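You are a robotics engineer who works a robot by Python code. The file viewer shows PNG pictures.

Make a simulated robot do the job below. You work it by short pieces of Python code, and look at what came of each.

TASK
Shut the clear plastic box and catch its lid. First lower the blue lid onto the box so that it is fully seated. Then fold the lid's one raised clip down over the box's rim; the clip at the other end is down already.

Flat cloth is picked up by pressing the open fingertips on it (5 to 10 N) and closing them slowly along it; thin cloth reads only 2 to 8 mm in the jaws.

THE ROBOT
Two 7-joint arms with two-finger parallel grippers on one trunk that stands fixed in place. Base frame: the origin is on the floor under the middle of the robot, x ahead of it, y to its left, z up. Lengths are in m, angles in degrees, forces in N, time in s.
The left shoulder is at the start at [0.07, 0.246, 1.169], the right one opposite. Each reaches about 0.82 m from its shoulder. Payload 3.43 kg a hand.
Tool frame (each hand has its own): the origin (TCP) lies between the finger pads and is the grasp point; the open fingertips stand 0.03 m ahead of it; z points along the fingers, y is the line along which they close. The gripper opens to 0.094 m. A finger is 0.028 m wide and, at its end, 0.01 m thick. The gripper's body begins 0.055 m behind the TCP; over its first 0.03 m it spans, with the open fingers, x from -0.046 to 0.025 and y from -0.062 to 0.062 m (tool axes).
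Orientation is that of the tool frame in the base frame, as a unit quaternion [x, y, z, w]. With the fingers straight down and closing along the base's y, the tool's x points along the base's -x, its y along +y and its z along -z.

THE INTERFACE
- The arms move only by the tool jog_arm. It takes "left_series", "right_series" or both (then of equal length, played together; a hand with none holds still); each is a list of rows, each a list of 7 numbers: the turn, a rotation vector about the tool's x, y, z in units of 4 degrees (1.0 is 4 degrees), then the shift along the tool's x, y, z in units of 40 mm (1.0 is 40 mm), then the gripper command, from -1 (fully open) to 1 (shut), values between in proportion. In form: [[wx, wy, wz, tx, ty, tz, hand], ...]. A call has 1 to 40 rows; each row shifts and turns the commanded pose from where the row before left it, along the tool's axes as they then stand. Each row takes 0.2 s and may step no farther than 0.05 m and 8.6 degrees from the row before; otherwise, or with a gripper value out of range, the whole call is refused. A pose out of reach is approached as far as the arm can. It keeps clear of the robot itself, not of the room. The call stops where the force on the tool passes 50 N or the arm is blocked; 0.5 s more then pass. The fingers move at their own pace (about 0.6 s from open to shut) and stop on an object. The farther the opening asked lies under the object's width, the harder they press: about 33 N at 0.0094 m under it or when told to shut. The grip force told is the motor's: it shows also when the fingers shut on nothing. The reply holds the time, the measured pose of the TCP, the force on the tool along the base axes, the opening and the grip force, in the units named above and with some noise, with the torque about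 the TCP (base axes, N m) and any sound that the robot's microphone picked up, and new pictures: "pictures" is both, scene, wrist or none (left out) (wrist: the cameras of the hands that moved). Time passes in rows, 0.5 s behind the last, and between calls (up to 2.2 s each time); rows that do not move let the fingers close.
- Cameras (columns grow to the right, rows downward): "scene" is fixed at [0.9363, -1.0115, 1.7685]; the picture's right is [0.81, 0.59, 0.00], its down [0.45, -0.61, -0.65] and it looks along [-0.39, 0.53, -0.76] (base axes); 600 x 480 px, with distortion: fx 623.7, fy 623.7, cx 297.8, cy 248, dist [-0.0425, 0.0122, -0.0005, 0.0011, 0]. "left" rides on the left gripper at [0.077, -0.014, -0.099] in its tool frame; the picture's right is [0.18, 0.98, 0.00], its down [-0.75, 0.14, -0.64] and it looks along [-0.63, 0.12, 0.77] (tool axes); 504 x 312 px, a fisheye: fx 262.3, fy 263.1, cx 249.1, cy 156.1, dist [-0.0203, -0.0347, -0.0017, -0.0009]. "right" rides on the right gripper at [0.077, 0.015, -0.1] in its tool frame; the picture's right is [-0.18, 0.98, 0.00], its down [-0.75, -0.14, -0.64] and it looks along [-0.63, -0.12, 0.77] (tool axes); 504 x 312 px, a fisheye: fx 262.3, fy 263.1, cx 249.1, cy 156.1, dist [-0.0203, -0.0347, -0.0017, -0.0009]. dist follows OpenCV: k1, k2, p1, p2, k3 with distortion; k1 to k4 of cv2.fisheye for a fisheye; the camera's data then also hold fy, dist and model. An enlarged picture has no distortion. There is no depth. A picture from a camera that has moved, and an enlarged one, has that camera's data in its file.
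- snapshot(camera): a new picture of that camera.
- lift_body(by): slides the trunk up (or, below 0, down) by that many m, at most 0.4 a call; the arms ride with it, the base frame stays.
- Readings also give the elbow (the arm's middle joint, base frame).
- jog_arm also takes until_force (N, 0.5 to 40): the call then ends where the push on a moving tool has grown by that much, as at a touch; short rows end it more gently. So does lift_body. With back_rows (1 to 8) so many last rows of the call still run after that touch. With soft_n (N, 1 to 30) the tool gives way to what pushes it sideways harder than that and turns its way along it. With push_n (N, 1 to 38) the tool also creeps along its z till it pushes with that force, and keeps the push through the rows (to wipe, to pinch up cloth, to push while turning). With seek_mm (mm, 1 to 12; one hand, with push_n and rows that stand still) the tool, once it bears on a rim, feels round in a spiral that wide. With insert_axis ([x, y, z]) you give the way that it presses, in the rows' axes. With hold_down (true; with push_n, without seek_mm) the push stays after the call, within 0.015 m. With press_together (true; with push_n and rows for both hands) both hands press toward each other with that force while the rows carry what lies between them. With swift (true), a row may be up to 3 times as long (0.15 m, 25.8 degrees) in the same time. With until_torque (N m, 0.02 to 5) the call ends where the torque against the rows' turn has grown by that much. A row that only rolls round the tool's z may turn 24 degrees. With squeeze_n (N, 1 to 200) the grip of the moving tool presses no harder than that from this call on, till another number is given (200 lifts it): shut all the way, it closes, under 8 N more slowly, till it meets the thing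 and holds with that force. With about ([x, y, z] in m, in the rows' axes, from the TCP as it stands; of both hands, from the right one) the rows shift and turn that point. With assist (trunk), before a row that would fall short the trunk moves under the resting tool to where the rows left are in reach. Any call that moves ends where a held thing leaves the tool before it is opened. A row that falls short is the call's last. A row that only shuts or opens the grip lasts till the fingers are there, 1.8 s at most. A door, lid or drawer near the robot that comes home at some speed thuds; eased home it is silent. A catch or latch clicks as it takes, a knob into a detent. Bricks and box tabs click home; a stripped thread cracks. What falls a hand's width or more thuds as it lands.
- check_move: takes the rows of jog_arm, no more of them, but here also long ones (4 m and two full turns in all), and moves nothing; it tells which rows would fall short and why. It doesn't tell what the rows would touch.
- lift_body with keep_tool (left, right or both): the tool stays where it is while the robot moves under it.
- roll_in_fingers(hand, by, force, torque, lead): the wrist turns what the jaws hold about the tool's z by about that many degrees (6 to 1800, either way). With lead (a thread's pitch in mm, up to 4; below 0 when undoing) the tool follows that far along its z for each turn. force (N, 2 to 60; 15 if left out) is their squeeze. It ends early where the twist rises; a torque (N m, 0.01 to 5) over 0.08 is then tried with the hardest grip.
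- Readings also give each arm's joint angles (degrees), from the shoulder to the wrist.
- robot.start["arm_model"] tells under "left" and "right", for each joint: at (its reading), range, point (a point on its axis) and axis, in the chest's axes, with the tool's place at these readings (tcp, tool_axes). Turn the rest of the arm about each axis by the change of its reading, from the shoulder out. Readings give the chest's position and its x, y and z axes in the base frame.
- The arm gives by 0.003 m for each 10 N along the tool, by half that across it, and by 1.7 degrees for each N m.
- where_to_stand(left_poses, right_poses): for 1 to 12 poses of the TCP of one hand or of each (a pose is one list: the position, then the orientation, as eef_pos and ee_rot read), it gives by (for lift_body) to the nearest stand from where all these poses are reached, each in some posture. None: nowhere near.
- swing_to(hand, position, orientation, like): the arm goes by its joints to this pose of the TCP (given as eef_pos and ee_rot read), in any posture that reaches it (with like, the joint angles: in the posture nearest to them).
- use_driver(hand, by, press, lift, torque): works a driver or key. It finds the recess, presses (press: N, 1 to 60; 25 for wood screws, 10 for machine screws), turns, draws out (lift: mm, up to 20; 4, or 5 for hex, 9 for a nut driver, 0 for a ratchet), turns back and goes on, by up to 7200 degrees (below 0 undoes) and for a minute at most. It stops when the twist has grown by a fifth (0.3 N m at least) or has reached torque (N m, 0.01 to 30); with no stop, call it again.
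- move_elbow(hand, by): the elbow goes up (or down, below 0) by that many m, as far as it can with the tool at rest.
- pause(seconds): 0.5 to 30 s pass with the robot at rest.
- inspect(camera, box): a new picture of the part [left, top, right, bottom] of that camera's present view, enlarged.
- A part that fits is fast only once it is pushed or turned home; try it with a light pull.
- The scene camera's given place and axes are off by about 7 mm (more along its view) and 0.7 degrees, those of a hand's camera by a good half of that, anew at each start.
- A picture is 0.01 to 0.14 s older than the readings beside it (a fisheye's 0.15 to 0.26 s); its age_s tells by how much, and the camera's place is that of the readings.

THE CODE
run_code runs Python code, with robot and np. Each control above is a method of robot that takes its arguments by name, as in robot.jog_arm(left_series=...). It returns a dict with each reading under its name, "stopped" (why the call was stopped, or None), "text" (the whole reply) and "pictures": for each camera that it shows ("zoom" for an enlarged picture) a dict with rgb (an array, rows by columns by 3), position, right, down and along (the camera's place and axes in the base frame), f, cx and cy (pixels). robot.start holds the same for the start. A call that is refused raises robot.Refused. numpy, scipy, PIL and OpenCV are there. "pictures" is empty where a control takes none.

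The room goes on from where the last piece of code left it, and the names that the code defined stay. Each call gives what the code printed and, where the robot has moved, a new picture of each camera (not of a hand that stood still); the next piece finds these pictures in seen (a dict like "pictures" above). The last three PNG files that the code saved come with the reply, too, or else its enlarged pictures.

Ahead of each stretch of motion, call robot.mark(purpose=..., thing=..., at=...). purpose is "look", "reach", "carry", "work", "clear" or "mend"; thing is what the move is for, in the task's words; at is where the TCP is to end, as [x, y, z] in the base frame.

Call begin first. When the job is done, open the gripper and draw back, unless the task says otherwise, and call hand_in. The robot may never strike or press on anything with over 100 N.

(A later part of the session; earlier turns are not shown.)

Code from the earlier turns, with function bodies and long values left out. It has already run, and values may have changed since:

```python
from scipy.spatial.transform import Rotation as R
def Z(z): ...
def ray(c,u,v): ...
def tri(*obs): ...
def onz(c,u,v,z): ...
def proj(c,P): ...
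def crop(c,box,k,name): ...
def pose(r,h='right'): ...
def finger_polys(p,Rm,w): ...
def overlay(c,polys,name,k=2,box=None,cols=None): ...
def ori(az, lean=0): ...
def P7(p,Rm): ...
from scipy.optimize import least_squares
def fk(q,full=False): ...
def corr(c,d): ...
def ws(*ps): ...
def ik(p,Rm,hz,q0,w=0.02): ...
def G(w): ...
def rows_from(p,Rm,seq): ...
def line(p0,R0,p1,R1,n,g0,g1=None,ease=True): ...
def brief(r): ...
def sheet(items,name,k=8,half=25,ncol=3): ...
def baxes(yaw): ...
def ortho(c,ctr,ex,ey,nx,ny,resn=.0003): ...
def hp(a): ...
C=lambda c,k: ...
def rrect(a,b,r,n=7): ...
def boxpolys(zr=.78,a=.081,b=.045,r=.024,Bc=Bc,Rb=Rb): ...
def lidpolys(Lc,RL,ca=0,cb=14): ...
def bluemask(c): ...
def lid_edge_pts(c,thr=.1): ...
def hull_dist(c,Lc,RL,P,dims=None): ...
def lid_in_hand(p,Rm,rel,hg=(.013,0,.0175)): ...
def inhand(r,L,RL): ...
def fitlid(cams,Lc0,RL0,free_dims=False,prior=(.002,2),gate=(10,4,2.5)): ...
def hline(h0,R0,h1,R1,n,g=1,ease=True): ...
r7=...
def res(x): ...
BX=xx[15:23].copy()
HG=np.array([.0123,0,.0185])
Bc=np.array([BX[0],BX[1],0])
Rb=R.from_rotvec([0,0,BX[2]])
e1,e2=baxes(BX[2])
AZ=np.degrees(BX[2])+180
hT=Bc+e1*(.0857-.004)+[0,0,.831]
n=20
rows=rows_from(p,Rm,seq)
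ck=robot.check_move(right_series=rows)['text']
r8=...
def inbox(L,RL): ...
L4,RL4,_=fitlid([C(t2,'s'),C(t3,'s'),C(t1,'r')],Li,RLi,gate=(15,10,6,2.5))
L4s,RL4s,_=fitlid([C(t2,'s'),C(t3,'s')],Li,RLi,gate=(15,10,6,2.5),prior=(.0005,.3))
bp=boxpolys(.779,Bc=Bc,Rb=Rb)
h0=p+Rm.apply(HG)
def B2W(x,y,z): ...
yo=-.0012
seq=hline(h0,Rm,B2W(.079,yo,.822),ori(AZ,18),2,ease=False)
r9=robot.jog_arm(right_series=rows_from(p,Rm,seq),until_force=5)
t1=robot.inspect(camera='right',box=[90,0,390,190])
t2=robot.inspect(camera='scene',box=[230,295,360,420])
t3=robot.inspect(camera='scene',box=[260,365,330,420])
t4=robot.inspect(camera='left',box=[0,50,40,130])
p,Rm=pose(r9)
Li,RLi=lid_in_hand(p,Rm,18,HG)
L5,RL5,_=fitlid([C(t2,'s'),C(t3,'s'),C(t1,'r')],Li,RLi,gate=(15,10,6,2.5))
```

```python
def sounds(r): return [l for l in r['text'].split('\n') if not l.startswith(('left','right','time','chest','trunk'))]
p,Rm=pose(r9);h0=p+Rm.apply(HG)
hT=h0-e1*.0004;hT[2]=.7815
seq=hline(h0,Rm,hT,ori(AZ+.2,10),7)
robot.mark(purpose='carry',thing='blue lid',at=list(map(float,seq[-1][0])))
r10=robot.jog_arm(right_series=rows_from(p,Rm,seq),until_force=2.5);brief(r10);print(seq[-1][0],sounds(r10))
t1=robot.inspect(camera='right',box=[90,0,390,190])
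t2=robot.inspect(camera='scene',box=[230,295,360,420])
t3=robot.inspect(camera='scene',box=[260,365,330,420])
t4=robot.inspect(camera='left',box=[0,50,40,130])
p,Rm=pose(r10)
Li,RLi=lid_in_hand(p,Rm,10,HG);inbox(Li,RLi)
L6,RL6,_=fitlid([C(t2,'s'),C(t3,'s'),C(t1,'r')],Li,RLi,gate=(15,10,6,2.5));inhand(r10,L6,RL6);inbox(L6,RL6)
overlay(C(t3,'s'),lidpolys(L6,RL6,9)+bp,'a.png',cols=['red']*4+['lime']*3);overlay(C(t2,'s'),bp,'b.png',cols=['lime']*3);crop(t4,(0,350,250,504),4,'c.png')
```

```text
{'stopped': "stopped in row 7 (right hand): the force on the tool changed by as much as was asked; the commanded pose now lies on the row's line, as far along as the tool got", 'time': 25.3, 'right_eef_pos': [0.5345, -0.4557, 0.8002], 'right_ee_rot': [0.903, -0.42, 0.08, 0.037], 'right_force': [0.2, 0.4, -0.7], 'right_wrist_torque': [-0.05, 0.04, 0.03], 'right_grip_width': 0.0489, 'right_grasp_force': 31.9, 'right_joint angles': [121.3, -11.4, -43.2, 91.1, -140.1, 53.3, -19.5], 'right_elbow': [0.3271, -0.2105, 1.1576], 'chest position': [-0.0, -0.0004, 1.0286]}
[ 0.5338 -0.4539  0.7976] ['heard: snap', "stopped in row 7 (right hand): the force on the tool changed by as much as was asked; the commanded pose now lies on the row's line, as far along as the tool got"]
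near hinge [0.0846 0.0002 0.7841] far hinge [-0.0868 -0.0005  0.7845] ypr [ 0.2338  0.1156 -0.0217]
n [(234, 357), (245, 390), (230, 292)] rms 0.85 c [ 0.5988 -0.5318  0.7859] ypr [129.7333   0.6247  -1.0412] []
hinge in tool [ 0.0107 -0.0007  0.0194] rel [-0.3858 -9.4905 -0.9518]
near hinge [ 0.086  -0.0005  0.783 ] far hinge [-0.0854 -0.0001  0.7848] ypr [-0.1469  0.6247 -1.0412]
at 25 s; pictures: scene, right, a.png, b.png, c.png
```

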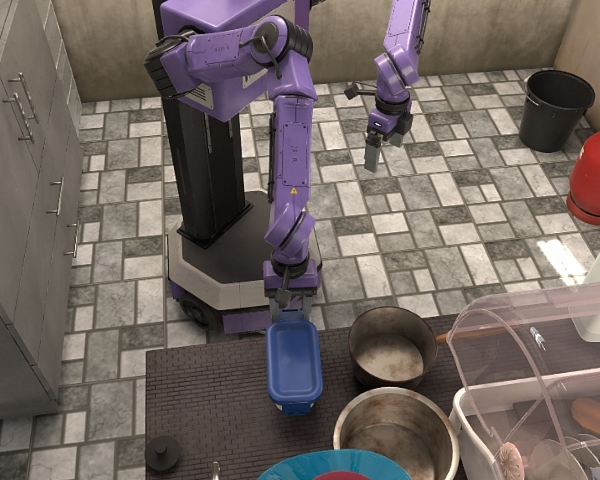

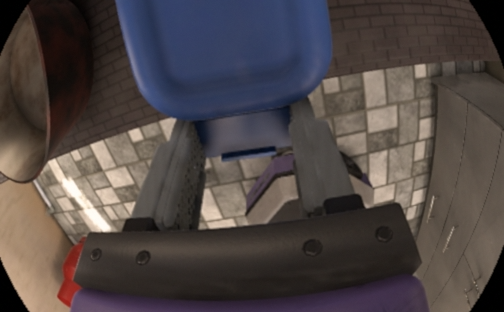

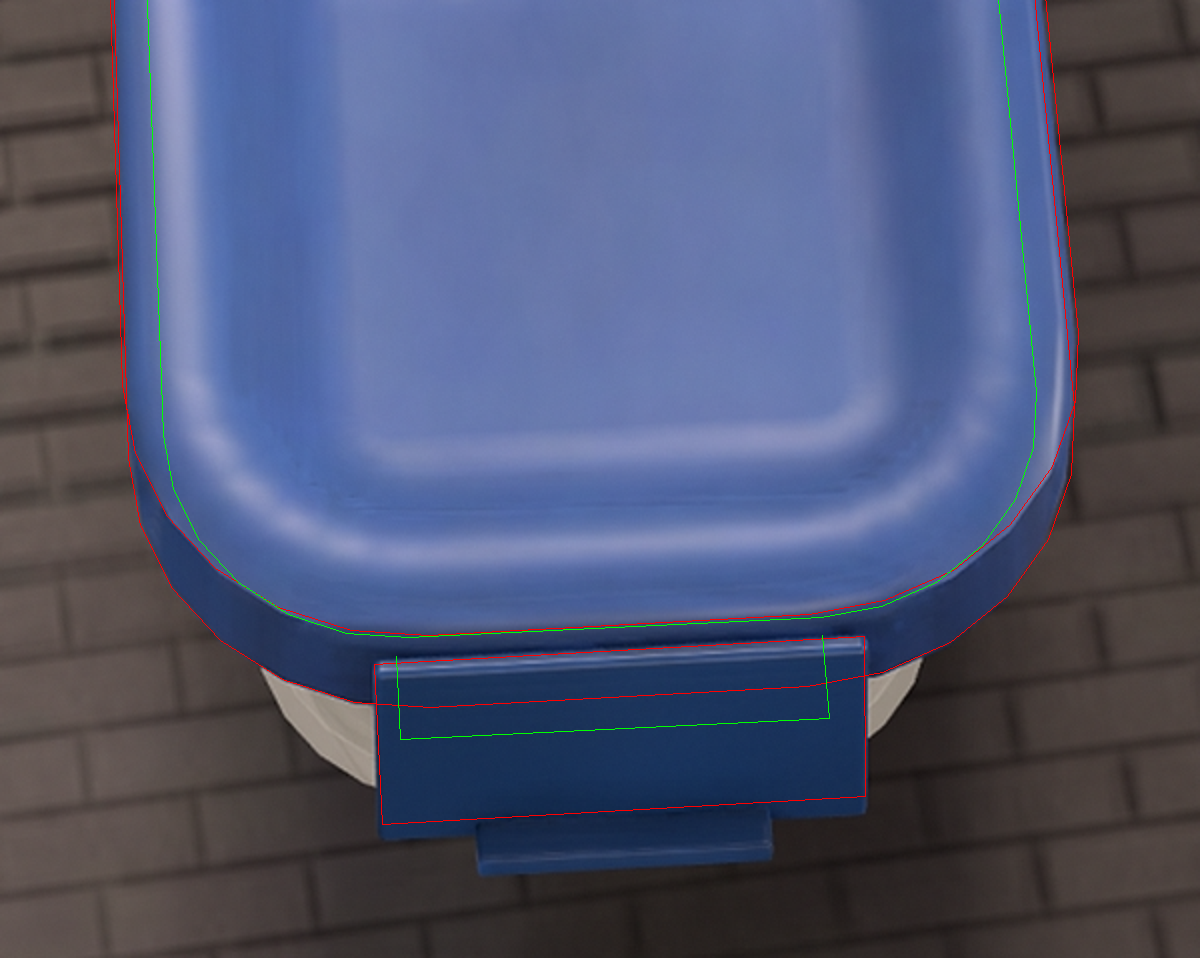

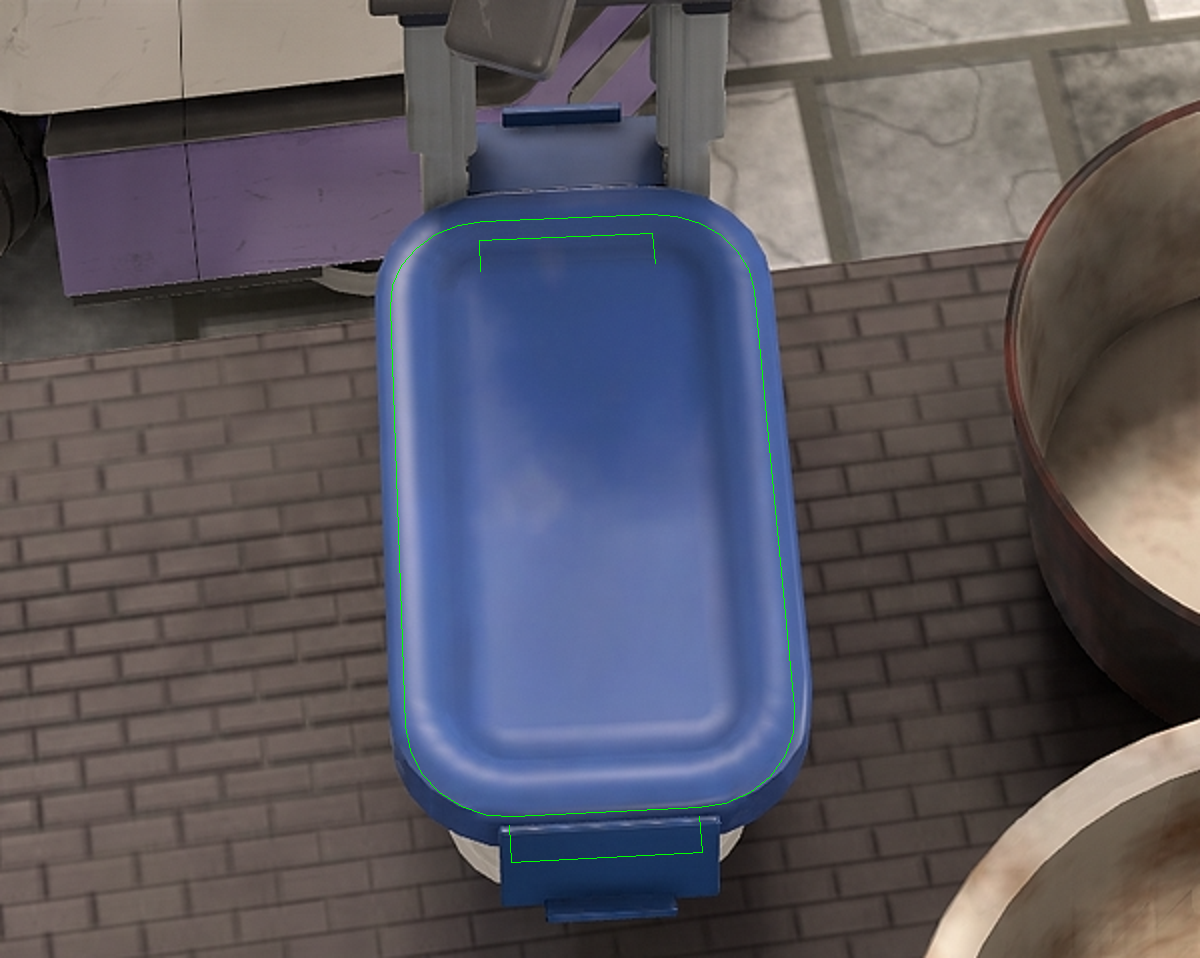

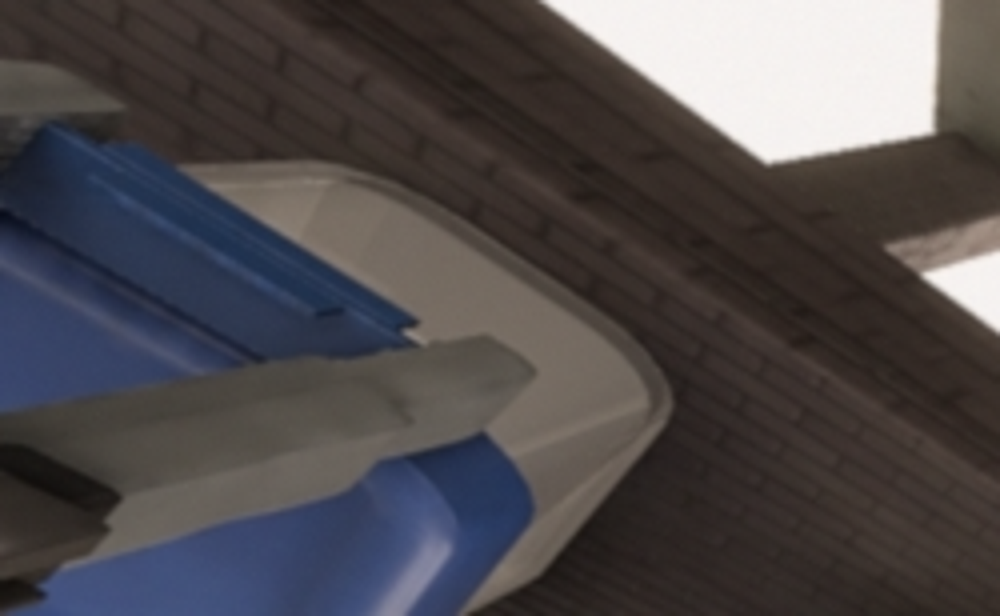

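```python
p,Rm=pose(r10);O=ori(AZ,10)
K0=np.array([-.013,0,.03])
k=Rb.inv().apply(p+Rm.apply(K0)-Bc);print(k)
def tip(xq,zq,O,K,g,y=0): return (B2W(xq,y,zq)-O.apply(K),O,g)
robot.mark(purpose='clear',thing='raised clip',at=list(map(float,tip(k[0]+.004,.80,O,K0,1)[0])))
seq=[(p,Rm,G(.062)),(p,Rm,G(.062)),(p,Rm,G(.062)),tip(k[0]+.002,k[2]+.006,O,K0,G(.062)),tip(k[0]+.004,k[2]+.018,O,K0,G(.062)),tip(k[0]+.002,.800,O,K0,G(.062))]
r11=robot.jog_arm(right_series=rows_from(p,Rm,seq));brief(r11);print(sounds(r11))
q1=robot.inspect(camera='right',box=[130,20,370,190])
q2=robot.inspect(camera='scene',box=[230,295,360,420])
q4=robot.inspect(camera='left',box=[0,50,40,130])
crop(q1,(0,0,504,504),2,'a.png');overlay(C(q2,'s'),lidpolys(L6,RL6,9),'b.png');crop(q4,(0,350,250,504),4,'c.png')
```

```text
[0.1075 0.0003 0.7684]
{'stopped': None, 'time': 27.2, 'right_eef_pos': [0.5327, -0.452, 0.8314], 'right_ee_rot': [0.901, -0.424, 0.081, 0.039], 'right_force': [0.8, 0.1, 0.1], 'right_wrist_torque': [-0.03, 0.01, 0.04], 'right_grip_width': 0.0618, 'right_grasp_force': 0.1, 'right_joint angles': [124.5, -13.3, -45.0, 92.1, -142.7, 57.4, -19.4], 'right_elbow': [0.3181, -0.2012, 1.1739], 'chest position': [0.0001, -0.0005, 1.0286]}
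[]
at 27 s; pictures: scene, right, a.png, b.png, c.png
```

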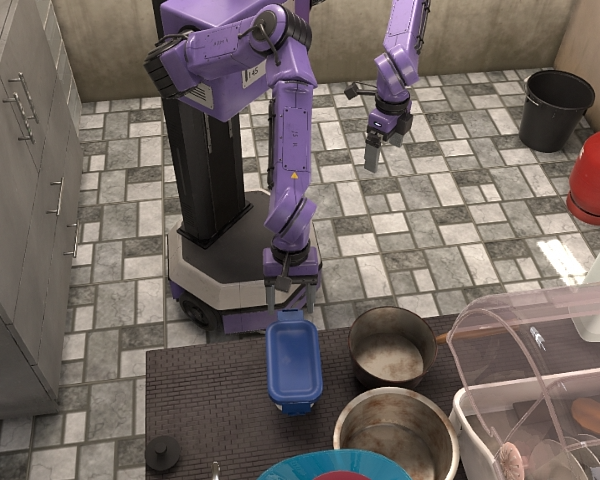

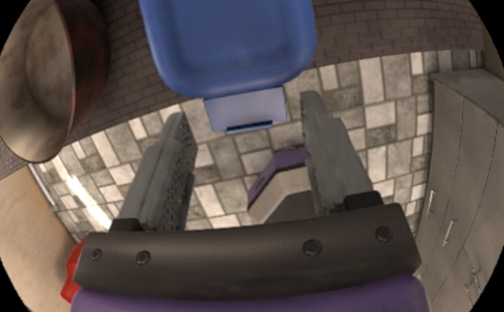

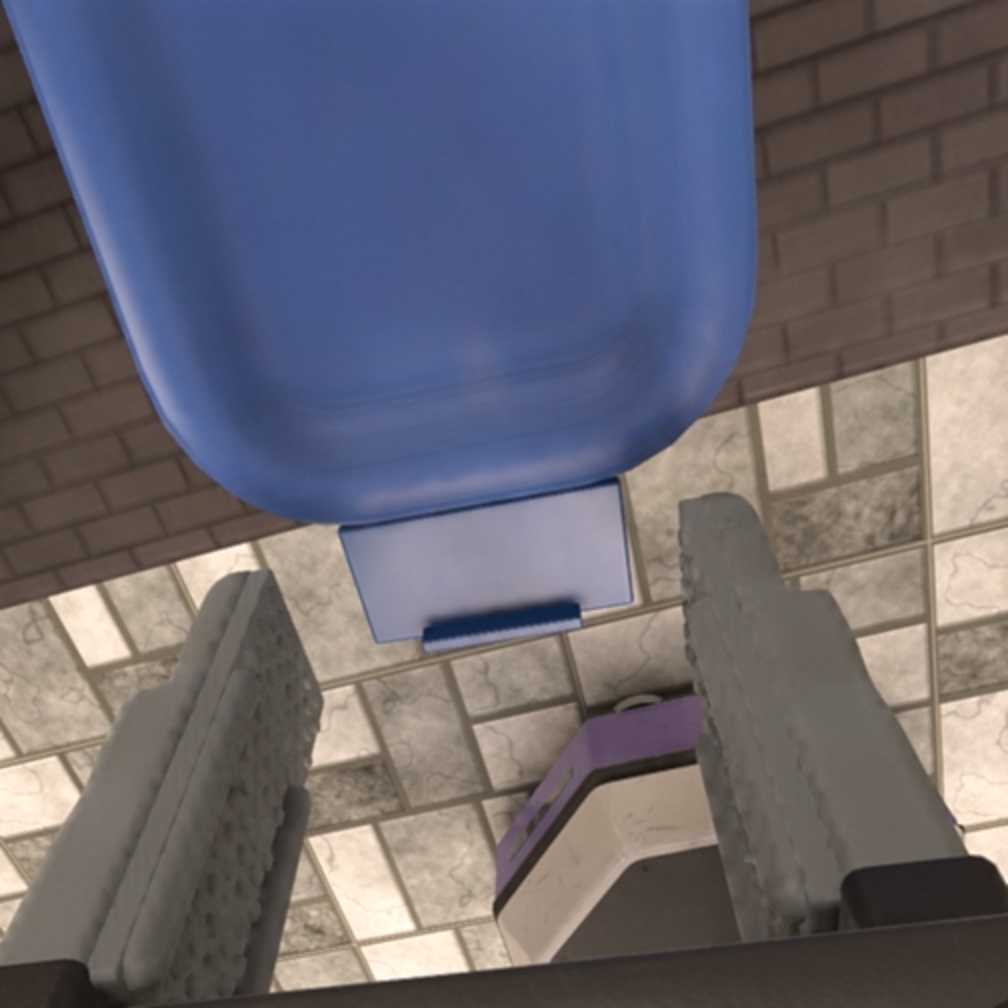

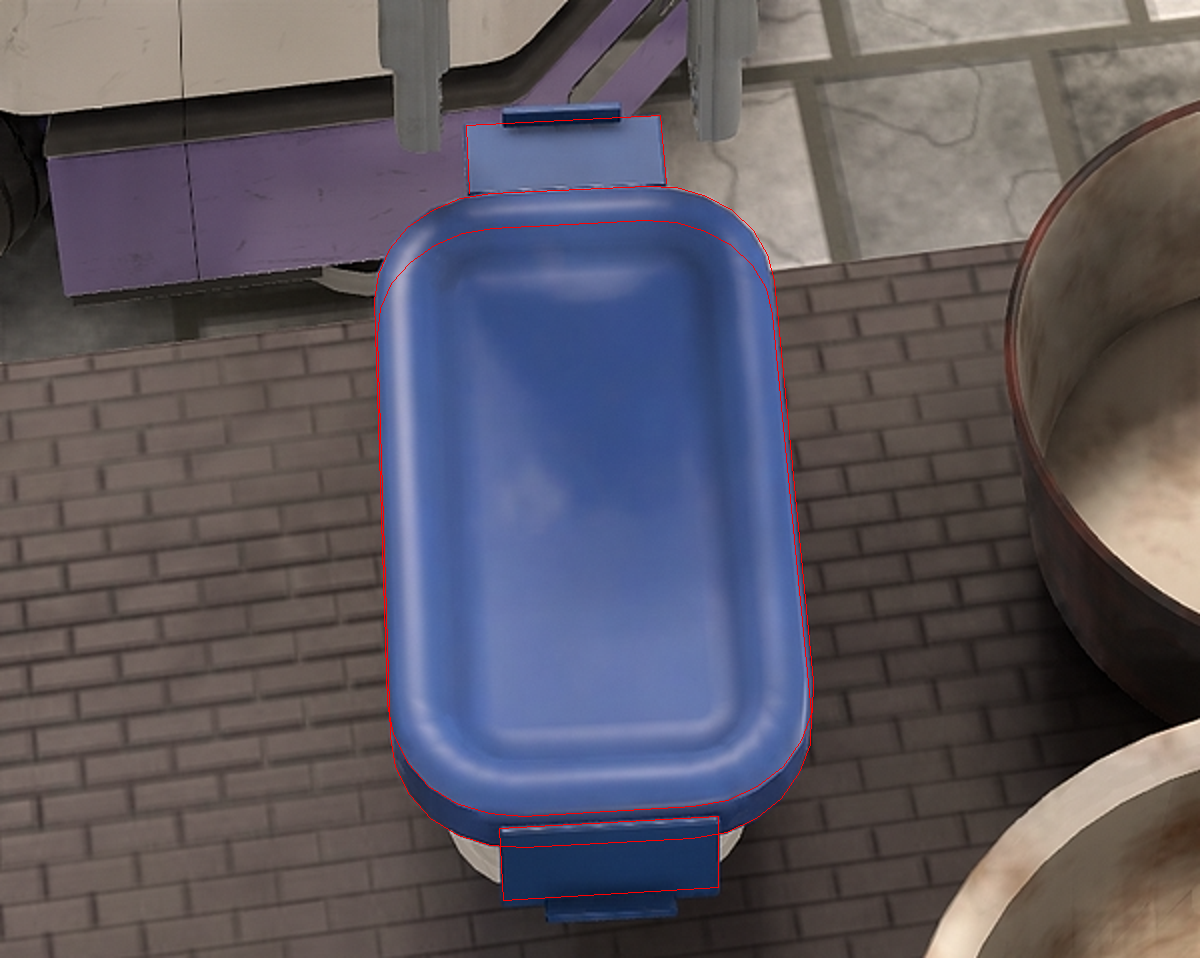

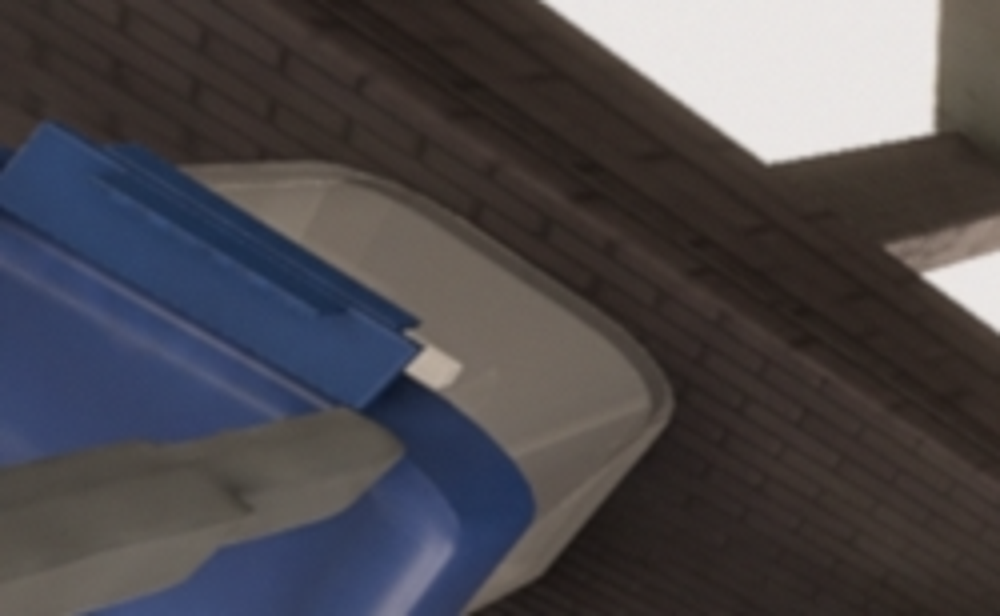

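```python
p,Rm=pose(r11)
a=tip(.004,.797,O,K0,1)
robot.mark(purpose='reach',thing='blue lid',at=list(map(float,a[0])))
rows=rows_from(p,Rm,line(p,Rm,a[0],O,6,G(.062),1));print(robot.check_move(right_series=rows)['text'])
r12=robot.jog_arm(right_series=rows)
p,Rm=pose(r12);b=tip(.004,.769,O,K0,1)
robot.mark(purpose='work',thing='blue lid',at=list(map(float,tip(.004,.778,O,K0,1)[0])))
r13=robot.jog_arm(right_series=rows_from(p,Rm,line(p,Rm,b[0],O,10,1,ease=False)),until_force=16);brief(r13);print(sounds(r13))
p,Rm=pose(r13);print(Rb.inv().apply(p+Rm.apply(K0)-Bc))
q5=robot.inspect(camera='scene',box=[260,365,330,420])
q6=robot.inspect(camera='left',box=[0,50,40,130])
q7=robot.inspect(camera='right',box=[90,0,390,190])
overlay(C(q5,'s'),lidpolys(L6,RL6,9),'a.png');crop(q6,(0,350,250,504),4,'b.png');overlay(C(q7,'r'),lidpolys(L6,RL6,9),'c.png')
```

```text
every row is in reach
{'stopped': "stopped in row 10 (right hand): the force on the tool changed by as much as was asked; the commanded pose now lies on the row's line, as far along as the tool got", 'time': 31.4, 'right_eef_pos': [0.6029, -0.5375, 0.8159], 'right_ee_rot': [0.902, -0.423, 0.078, 0.038], 'right_force': [0.5, -0.9, 3.5], 'right_wrist_torque': [0.0, 0.0, -0.04], 'right_grip_width': 0.0, 'right_grasp_force': 25.6, 'right_joint angles': [106.5, 3.1, -54.4, 56.8, -146.0, 72.2, -18.2], 'right_elbow': [0.3505, -0.2841, 1.0954], 'chest position': [-0.0004, -0.0001, 1.0284]}
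["stopped in row 10 (right hand): the force on the tool changed by as much as was asked; the commanded pose now lies on the row's line, as far along as the tool got"]
[0.001  0.0003 0.7841]
at 31 s; pictures: scene, right, a.png, b.png, c.png
```

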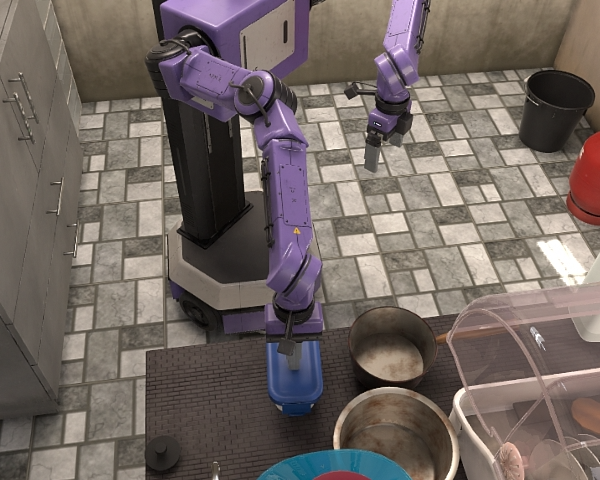

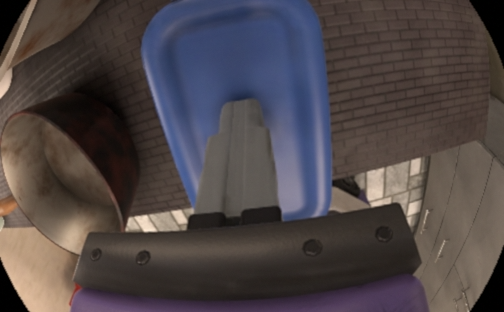

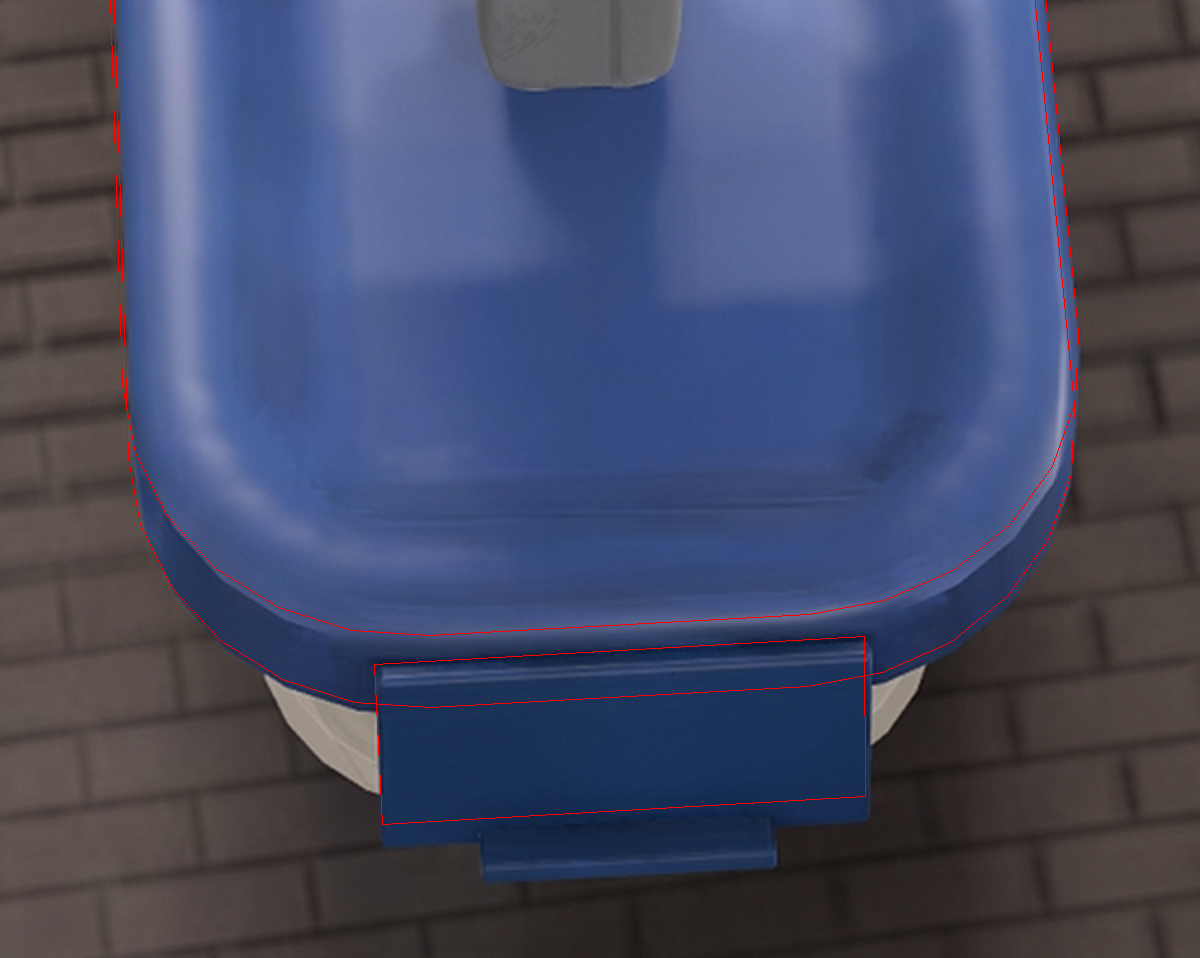

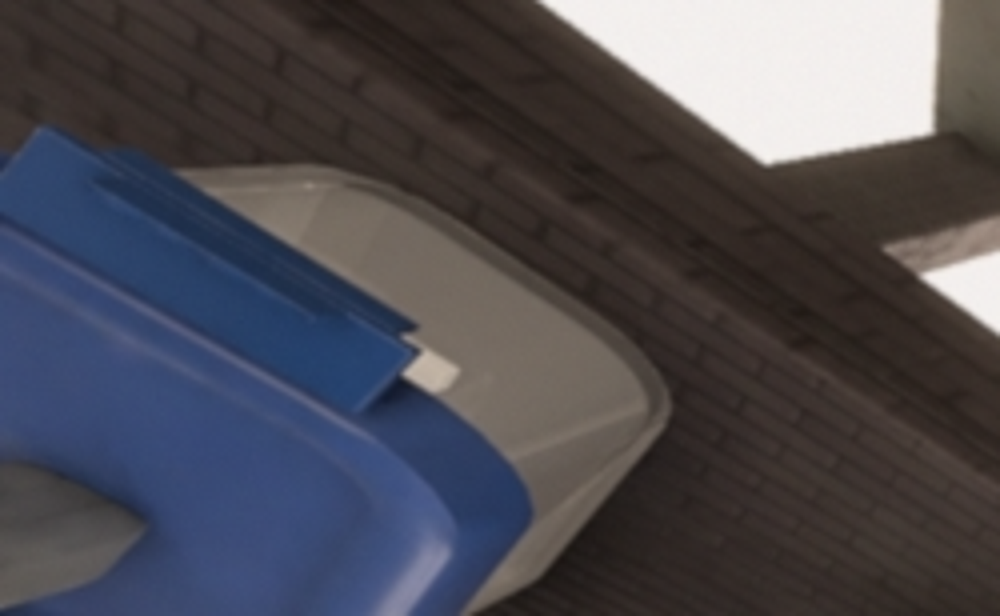

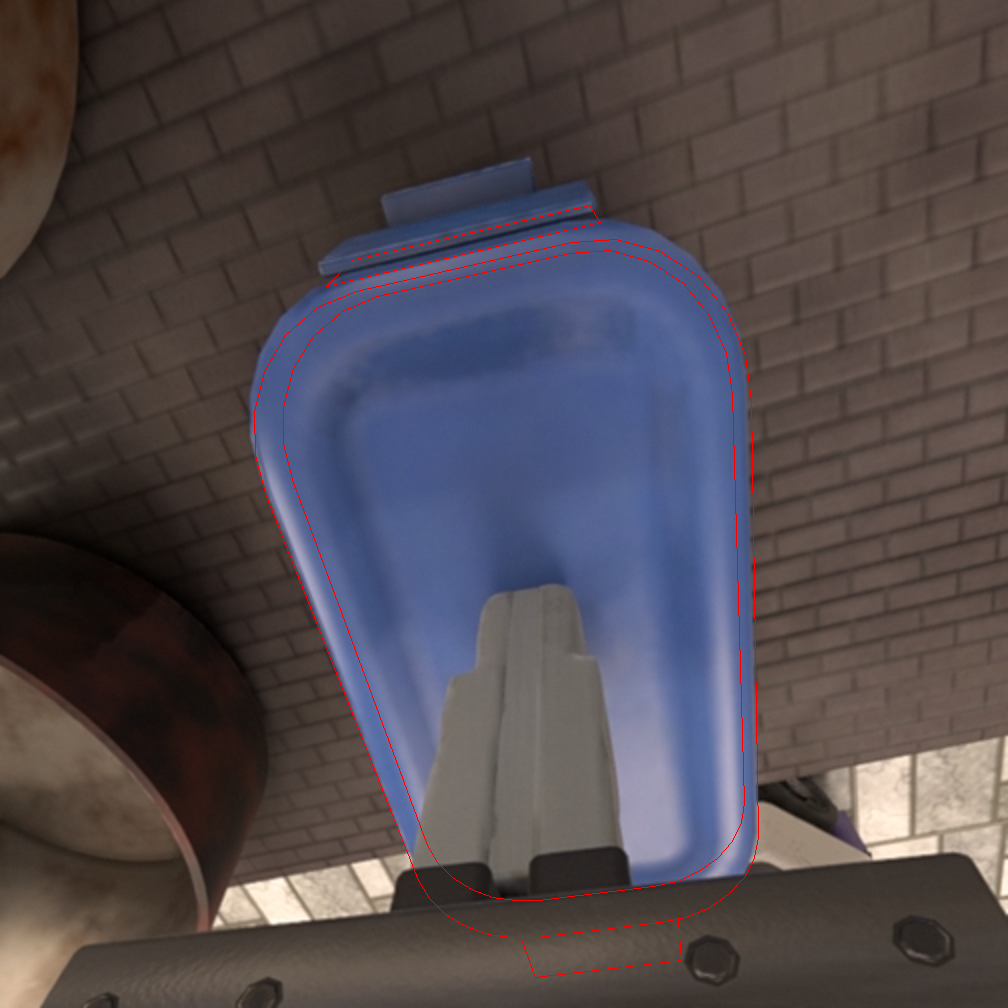

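```python
L7,RL7,_=fitlid([C(q5,'s'),C(q7,'r')],B2W(-.002,0,.786),Rb,gate=(15,10,6,2.5),prior=(.002,.03));inbox(L7,RL7)
L7b,RL7b,_=fitlid([C(q2,'s'),C(q1,'r')],B2W(-.001,0,.786),Rb,gate=(15,10,6,2.5),prior=(.002,.03));inbox(L7b,RL7b)
for nm,a,b in (('lip L',(251.5,54),(290,314)),('lip R',(310,51.5),(212.5,326)),('clip L',(233,62),(316.5,301)),('clip R',(330,57.5),(187,322))):
    P,e=tri((C(q2,'s'),*a),(C(q1,'r'),*b));print(nm,Rb.inv().apply(P-Bc),e)
for nm,a,b in (('far lip L',(241,435),(264.5,79)),('far lip R',(388,427),(191,98.5)),('far clip bot L',(191,423),(293,90)),('far top L',(190,339),(298,103))):
    P,e=tri((C(q5,'s'),*a),(C(q7,'r'),*b));print(nm,Rb.inv().apply(P-Bc),e)
```

```text
n [(248, 496), (135, 524)] rms 0.86 c [ 0.5987 -0.531   0.7833] ypr [129.7134  -0.0068  -0.013 ] []
near hinge [ 0.0867 -0.0009  0.7813] far hinge [-0.0847 -0.0004  0.7812] ypr [-0.1668 -0.0068 -0.013 ]
n [(233, 358), (209, 234)] rms 1.6 c [ 0.5992 -0.5322  0.787 ] ypr [129.6397   0.8497  -0.0119] []
near hinge [ 0.0854 -0.0007  0.7837] far hinge [-0.0859  0.      0.7862] ypr [-0.2405  0.8497 -0.0119]
lip L [0.1098 0.0144 0.7865] [np.float64(0.2), np.float64(0.2)]
lip R [ 0.1093 -0.0149  0.7873] [np.float64(0.0), np.float64(0.0)]
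clip L [0.1077 0.0243 0.7833] [np.float64(0.2), np.float64(0.2)]
clip R [ 0.1077 -0.025   0.7835] [np.float64(0.0), np.float64(0.0)]
far lip L [-0.1007  0.0143  0.7666] [np.float64(0.2), np.float64(0.2)]
far lip R [-0.1005 -0.0151  0.7662] [np.float64(0.3), np.float64(0.3)]
far clip bot L [-0.0961  0.0242  0.7636] [np.float64(0.1), np.float64(0.1)]
far top L [-0.0887  0.0242  0.7858] [np.float64(0.0), np.float64(0.0)]
at 31 s; pictures: none, as the robot has not moved
```

```python
K=np.array([.009,0,.03]);O2=ori(AZ,20);HX,HZ,RR=.0848,.785,.0238
p,Rm=pose(r13)
k=Rb.inv().apply(p+Rm.apply(K)-Bc);print(k)
seq=[]
for xq,zq,l in ((k[0]+.001,k[2]+.006,10),(k[0]+.012,.805,11),(.02,.812,13),(.055,.814,15.5),(.085,.812,18),(.102,.806,19.5),(.108,.798,20),(.1085,.793,20)):
    seq.append(tip(xq,zq,ori(AZ,l),K,1))
robot.mark(purpose='reach',thing='raised clip',at=list(map(float,seq[-1][0])))
r14=robot.jog_arm(right_series=rows_from(p,Rm,seq));p,Rm=pose(r14);print(Rb.inv().apply(p+Rm.apply(K)-Bc),sounds(r14))
def arc(ph,rr=RR): return tip(HX+rr*np.cos(np.radians(ph)),HZ-rr*np.sin(np.radians(ph)),O2,K,1)
seq=[arc(ph) for ph in (-8,0,8,16,24,32,39,45,50,54,58,61)]
robot.mark(purpose='work',thing='raised clip',at=list(map(float,seq[-1][0])))
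r15=robot.jog_arm(right_series=rows_from(p,Rm,seq),until_force=18);brief(r15);p,Rm=pose(r15);print(Rb.inv().apply(p+Rm.apply(K)-Bc),sounds(r15))
q8=robot.inspect(camera='right',box=[150,20,350,170])
q9=robot.inspect(camera='scene',box=[230,295,360,420])
q10=robot.inspect(camera='left',box=[0,50,40,130])
crop(q8,(0,0,504,504),2,'a.png');overlay(C(q9,'s'),lidpolys(L6,RL6,76),'b.png');crop(q10,(0,350,250,504),4,'c.png')
```

```text
[-0.0207  0.0004  0.7879]
[ 0.1089 -0.0003  0.7911] []
{'stopped': None, 'time': 36.4, 'right_eef_pos': [0.5231, -0.4444, 0.7893], 'right_ee_rot': [0.893, -0.416, 0.158, 0.07], 'right_force': [-0.8, -0.2, -0.3], 'right_wrist_torque': [0.0, 0.03, -0.01], 'right_grip_width': 0.0, 'right_grasp_force': 26.4, 'right_joint angles': [127.2, -12.7, -35.2, 101.6, -133.2, 31.6, -15.7], 'right_elbow': [0.3128, -0.1977, 1.1828], 'chest position': [0.0001, -0.0006, 1.0286]}
[0.0973 0.0016 0.7642] []
at 36 s; pictures: scene, right, a.png, b.png, c.png
```

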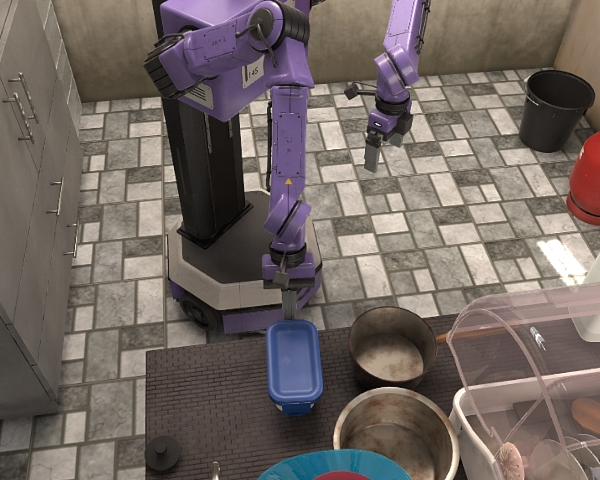

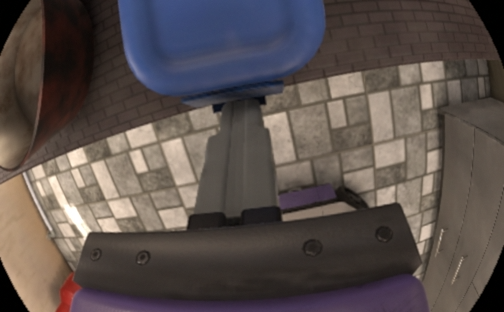

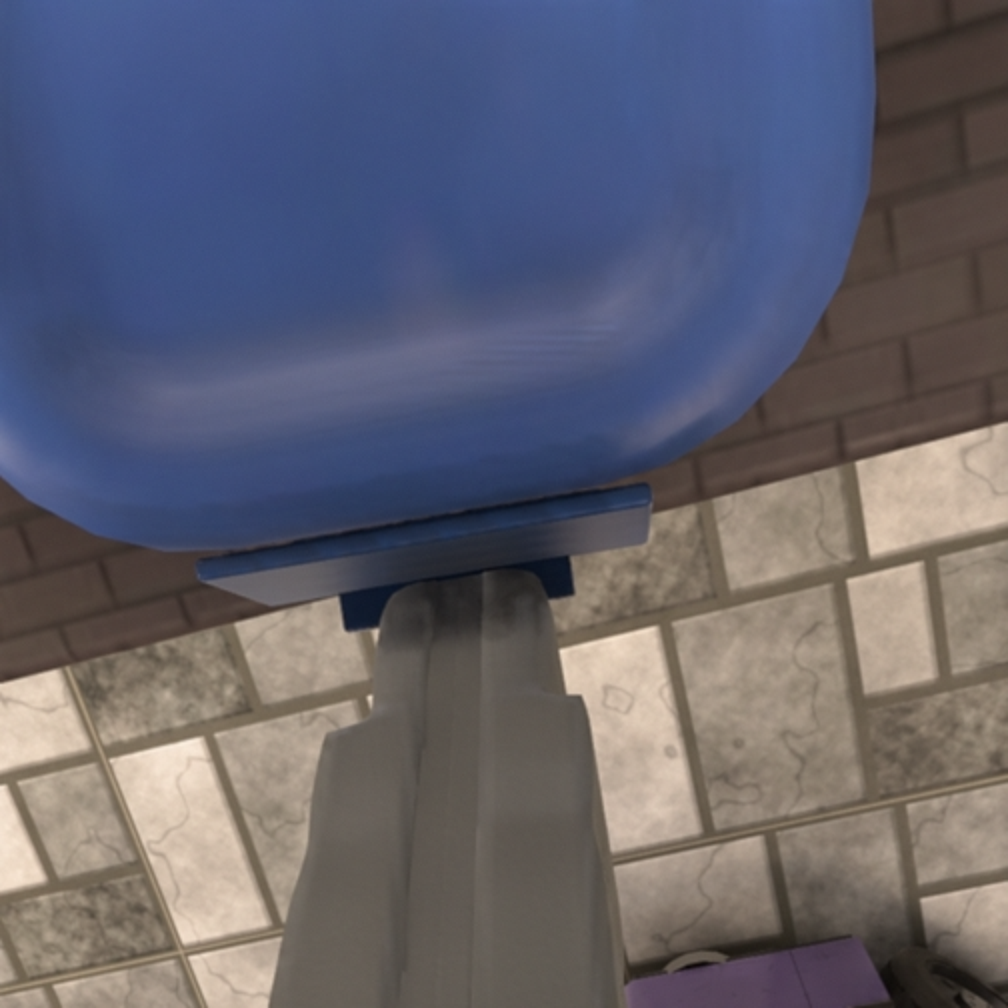

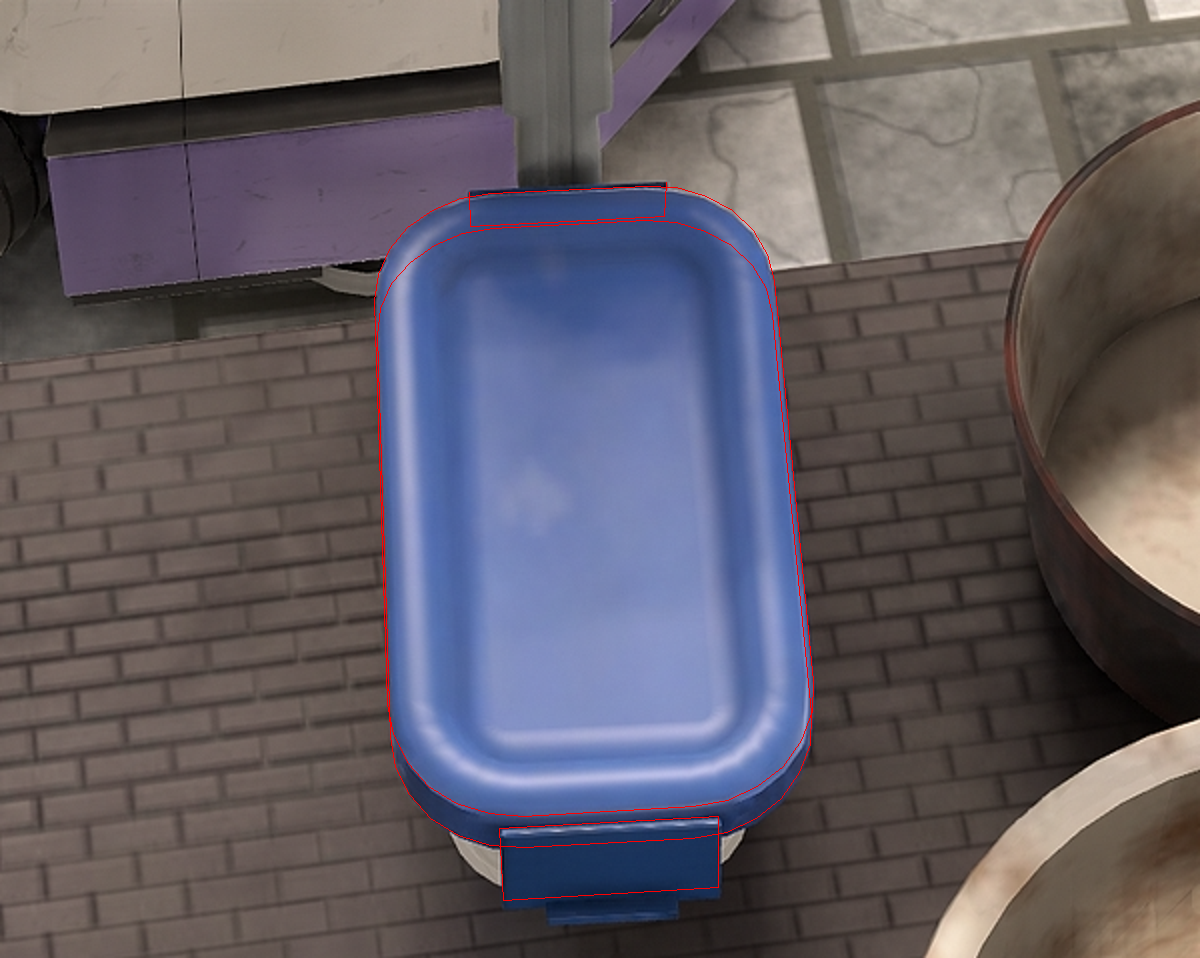

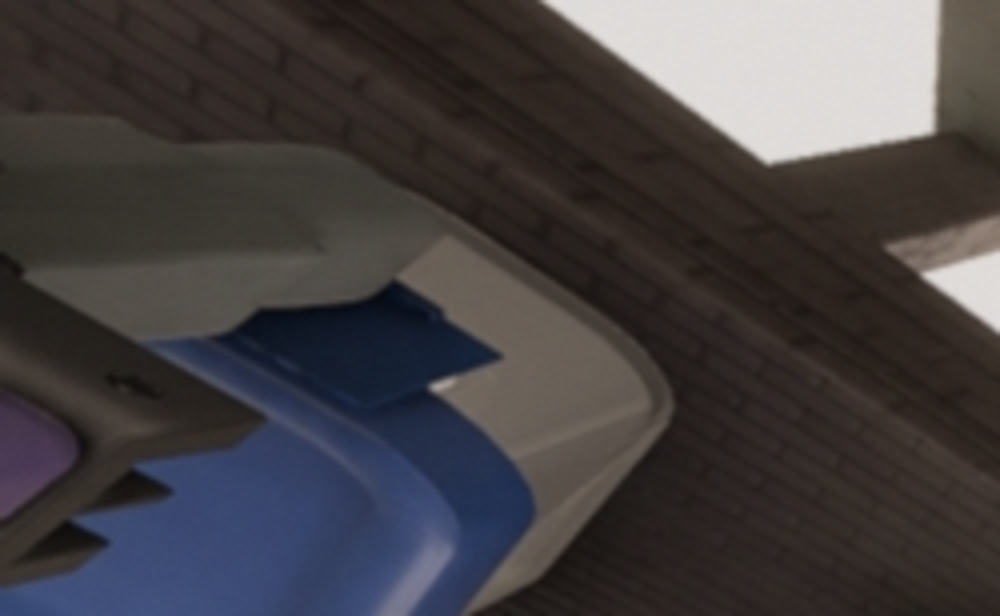

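```python
def pair(c,a,b,w):
    # two points level, w apart along the box's y axis -> centre in box frame
    def f(x): return np.r_[proj(c,B2W(x[0]+x[3],x[1]+w/2,x[2]))[0]-a,proj(c,B2W(x[0]-x[3],x[1]-w/2,x[2]))[0]-b]
    return least_squares(f,[0.08,0,.78,0],x_scale=.001).x[:3]
c=C(q8,'r')
t=pair(c,(325.5,250),(101,291),.0494);b=pair(c,(324,271),(135,302.5),.0494);l=pair(c,(286.5,296.5),(172.5,315),.0294)
print(t,b,l,np.degrees(np.arctan2(t[2]-b[2],b[0]-t[0])),np.linalg.norm(t-b))
c=C(q7,'r')
t=pair(c,(297.5,99),(159.5,132),.0494);b=pair(c,(293,90),(174,119),.0494);l=pair(c,(264.5,79),(191,98.5),.0294)
print(t,b,l,np.degrees(np.arctan2(t[2]-b[2],t[0]-b[0])),np.linalg.norm(t-b))
```

```text
[ 0.0848 -0.0008  0.7836] [ 0.0918 -0.0007  0.7612] [ 0.096  -0.0008  0.7648] 72.709793289358 0.023400363578997878
[-0.09   -0.0005  0.7844] [-0.0968 -0.0004  0.7599] [-0.1012 -0.0007  0.7635] 74.59311661694335 0.02538479130980864
at 36 s; pictures: none, as the robot has not moved
```

```python
p,Rm=pose(r15)
seq=[tip(xq,zq,O2,K,1,y=.001) for xq,zq in ((.0962,.7637),(.0951,.7633),(.094,.763),(.0932,.7628))]
robot.mark(purpose='work',thing='raised clip',at=list(map(float,seq[-1][0])))
r16=robot.jog_arm(right_series=rows_from(p,Rm,seq),until_force=20);brief(r16);p,Rm=pose(r16);print(Rb.inv().apply(p+Rm.apply(K)-Bc),sounds(r16))
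q8=robot.inspect(camera='right',box=[150,20,350,170])
q9=robot.inspect(camera='scene',box=[230,295,360,420])
q10=robot.inspect(camera='left',box=[0,50,40,130])
crop(q8,(0,0,504,504),2,'a.png');overlay(C(q9,'s'),lidpolys(L6,RL6,76),'b.png');crop(q10,(0,350,250,504),4,'c.png')
```

```text
{'stopped': None, 'time': 37.6, 'right_eef_pos': [0.5258, -0.4453, 0.788], 'right_ee_rot': [0.891, -0.418, 0.158, 0.076], 'right_force': [0.1, -0.6, 0.6], 'right_wrist_torque': [-0.04, 0.0, 0.0], 'right_grip_width': 0.0, 'right_grasp_force': 25.4, 'right_joint angles': [125.9, -13.3, -35.8, 100.7, -133.3, 31.8, -14.5], 'right_elbow': [0.3136, -0.1955, 1.1776], 'chest position': [-0.0, -0.0006, 1.0286]}
[0.0947 0.0004 0.763 ] ['heard: click']
at 38 s; pictures: scene, right, a.png, b.png, c.png
```

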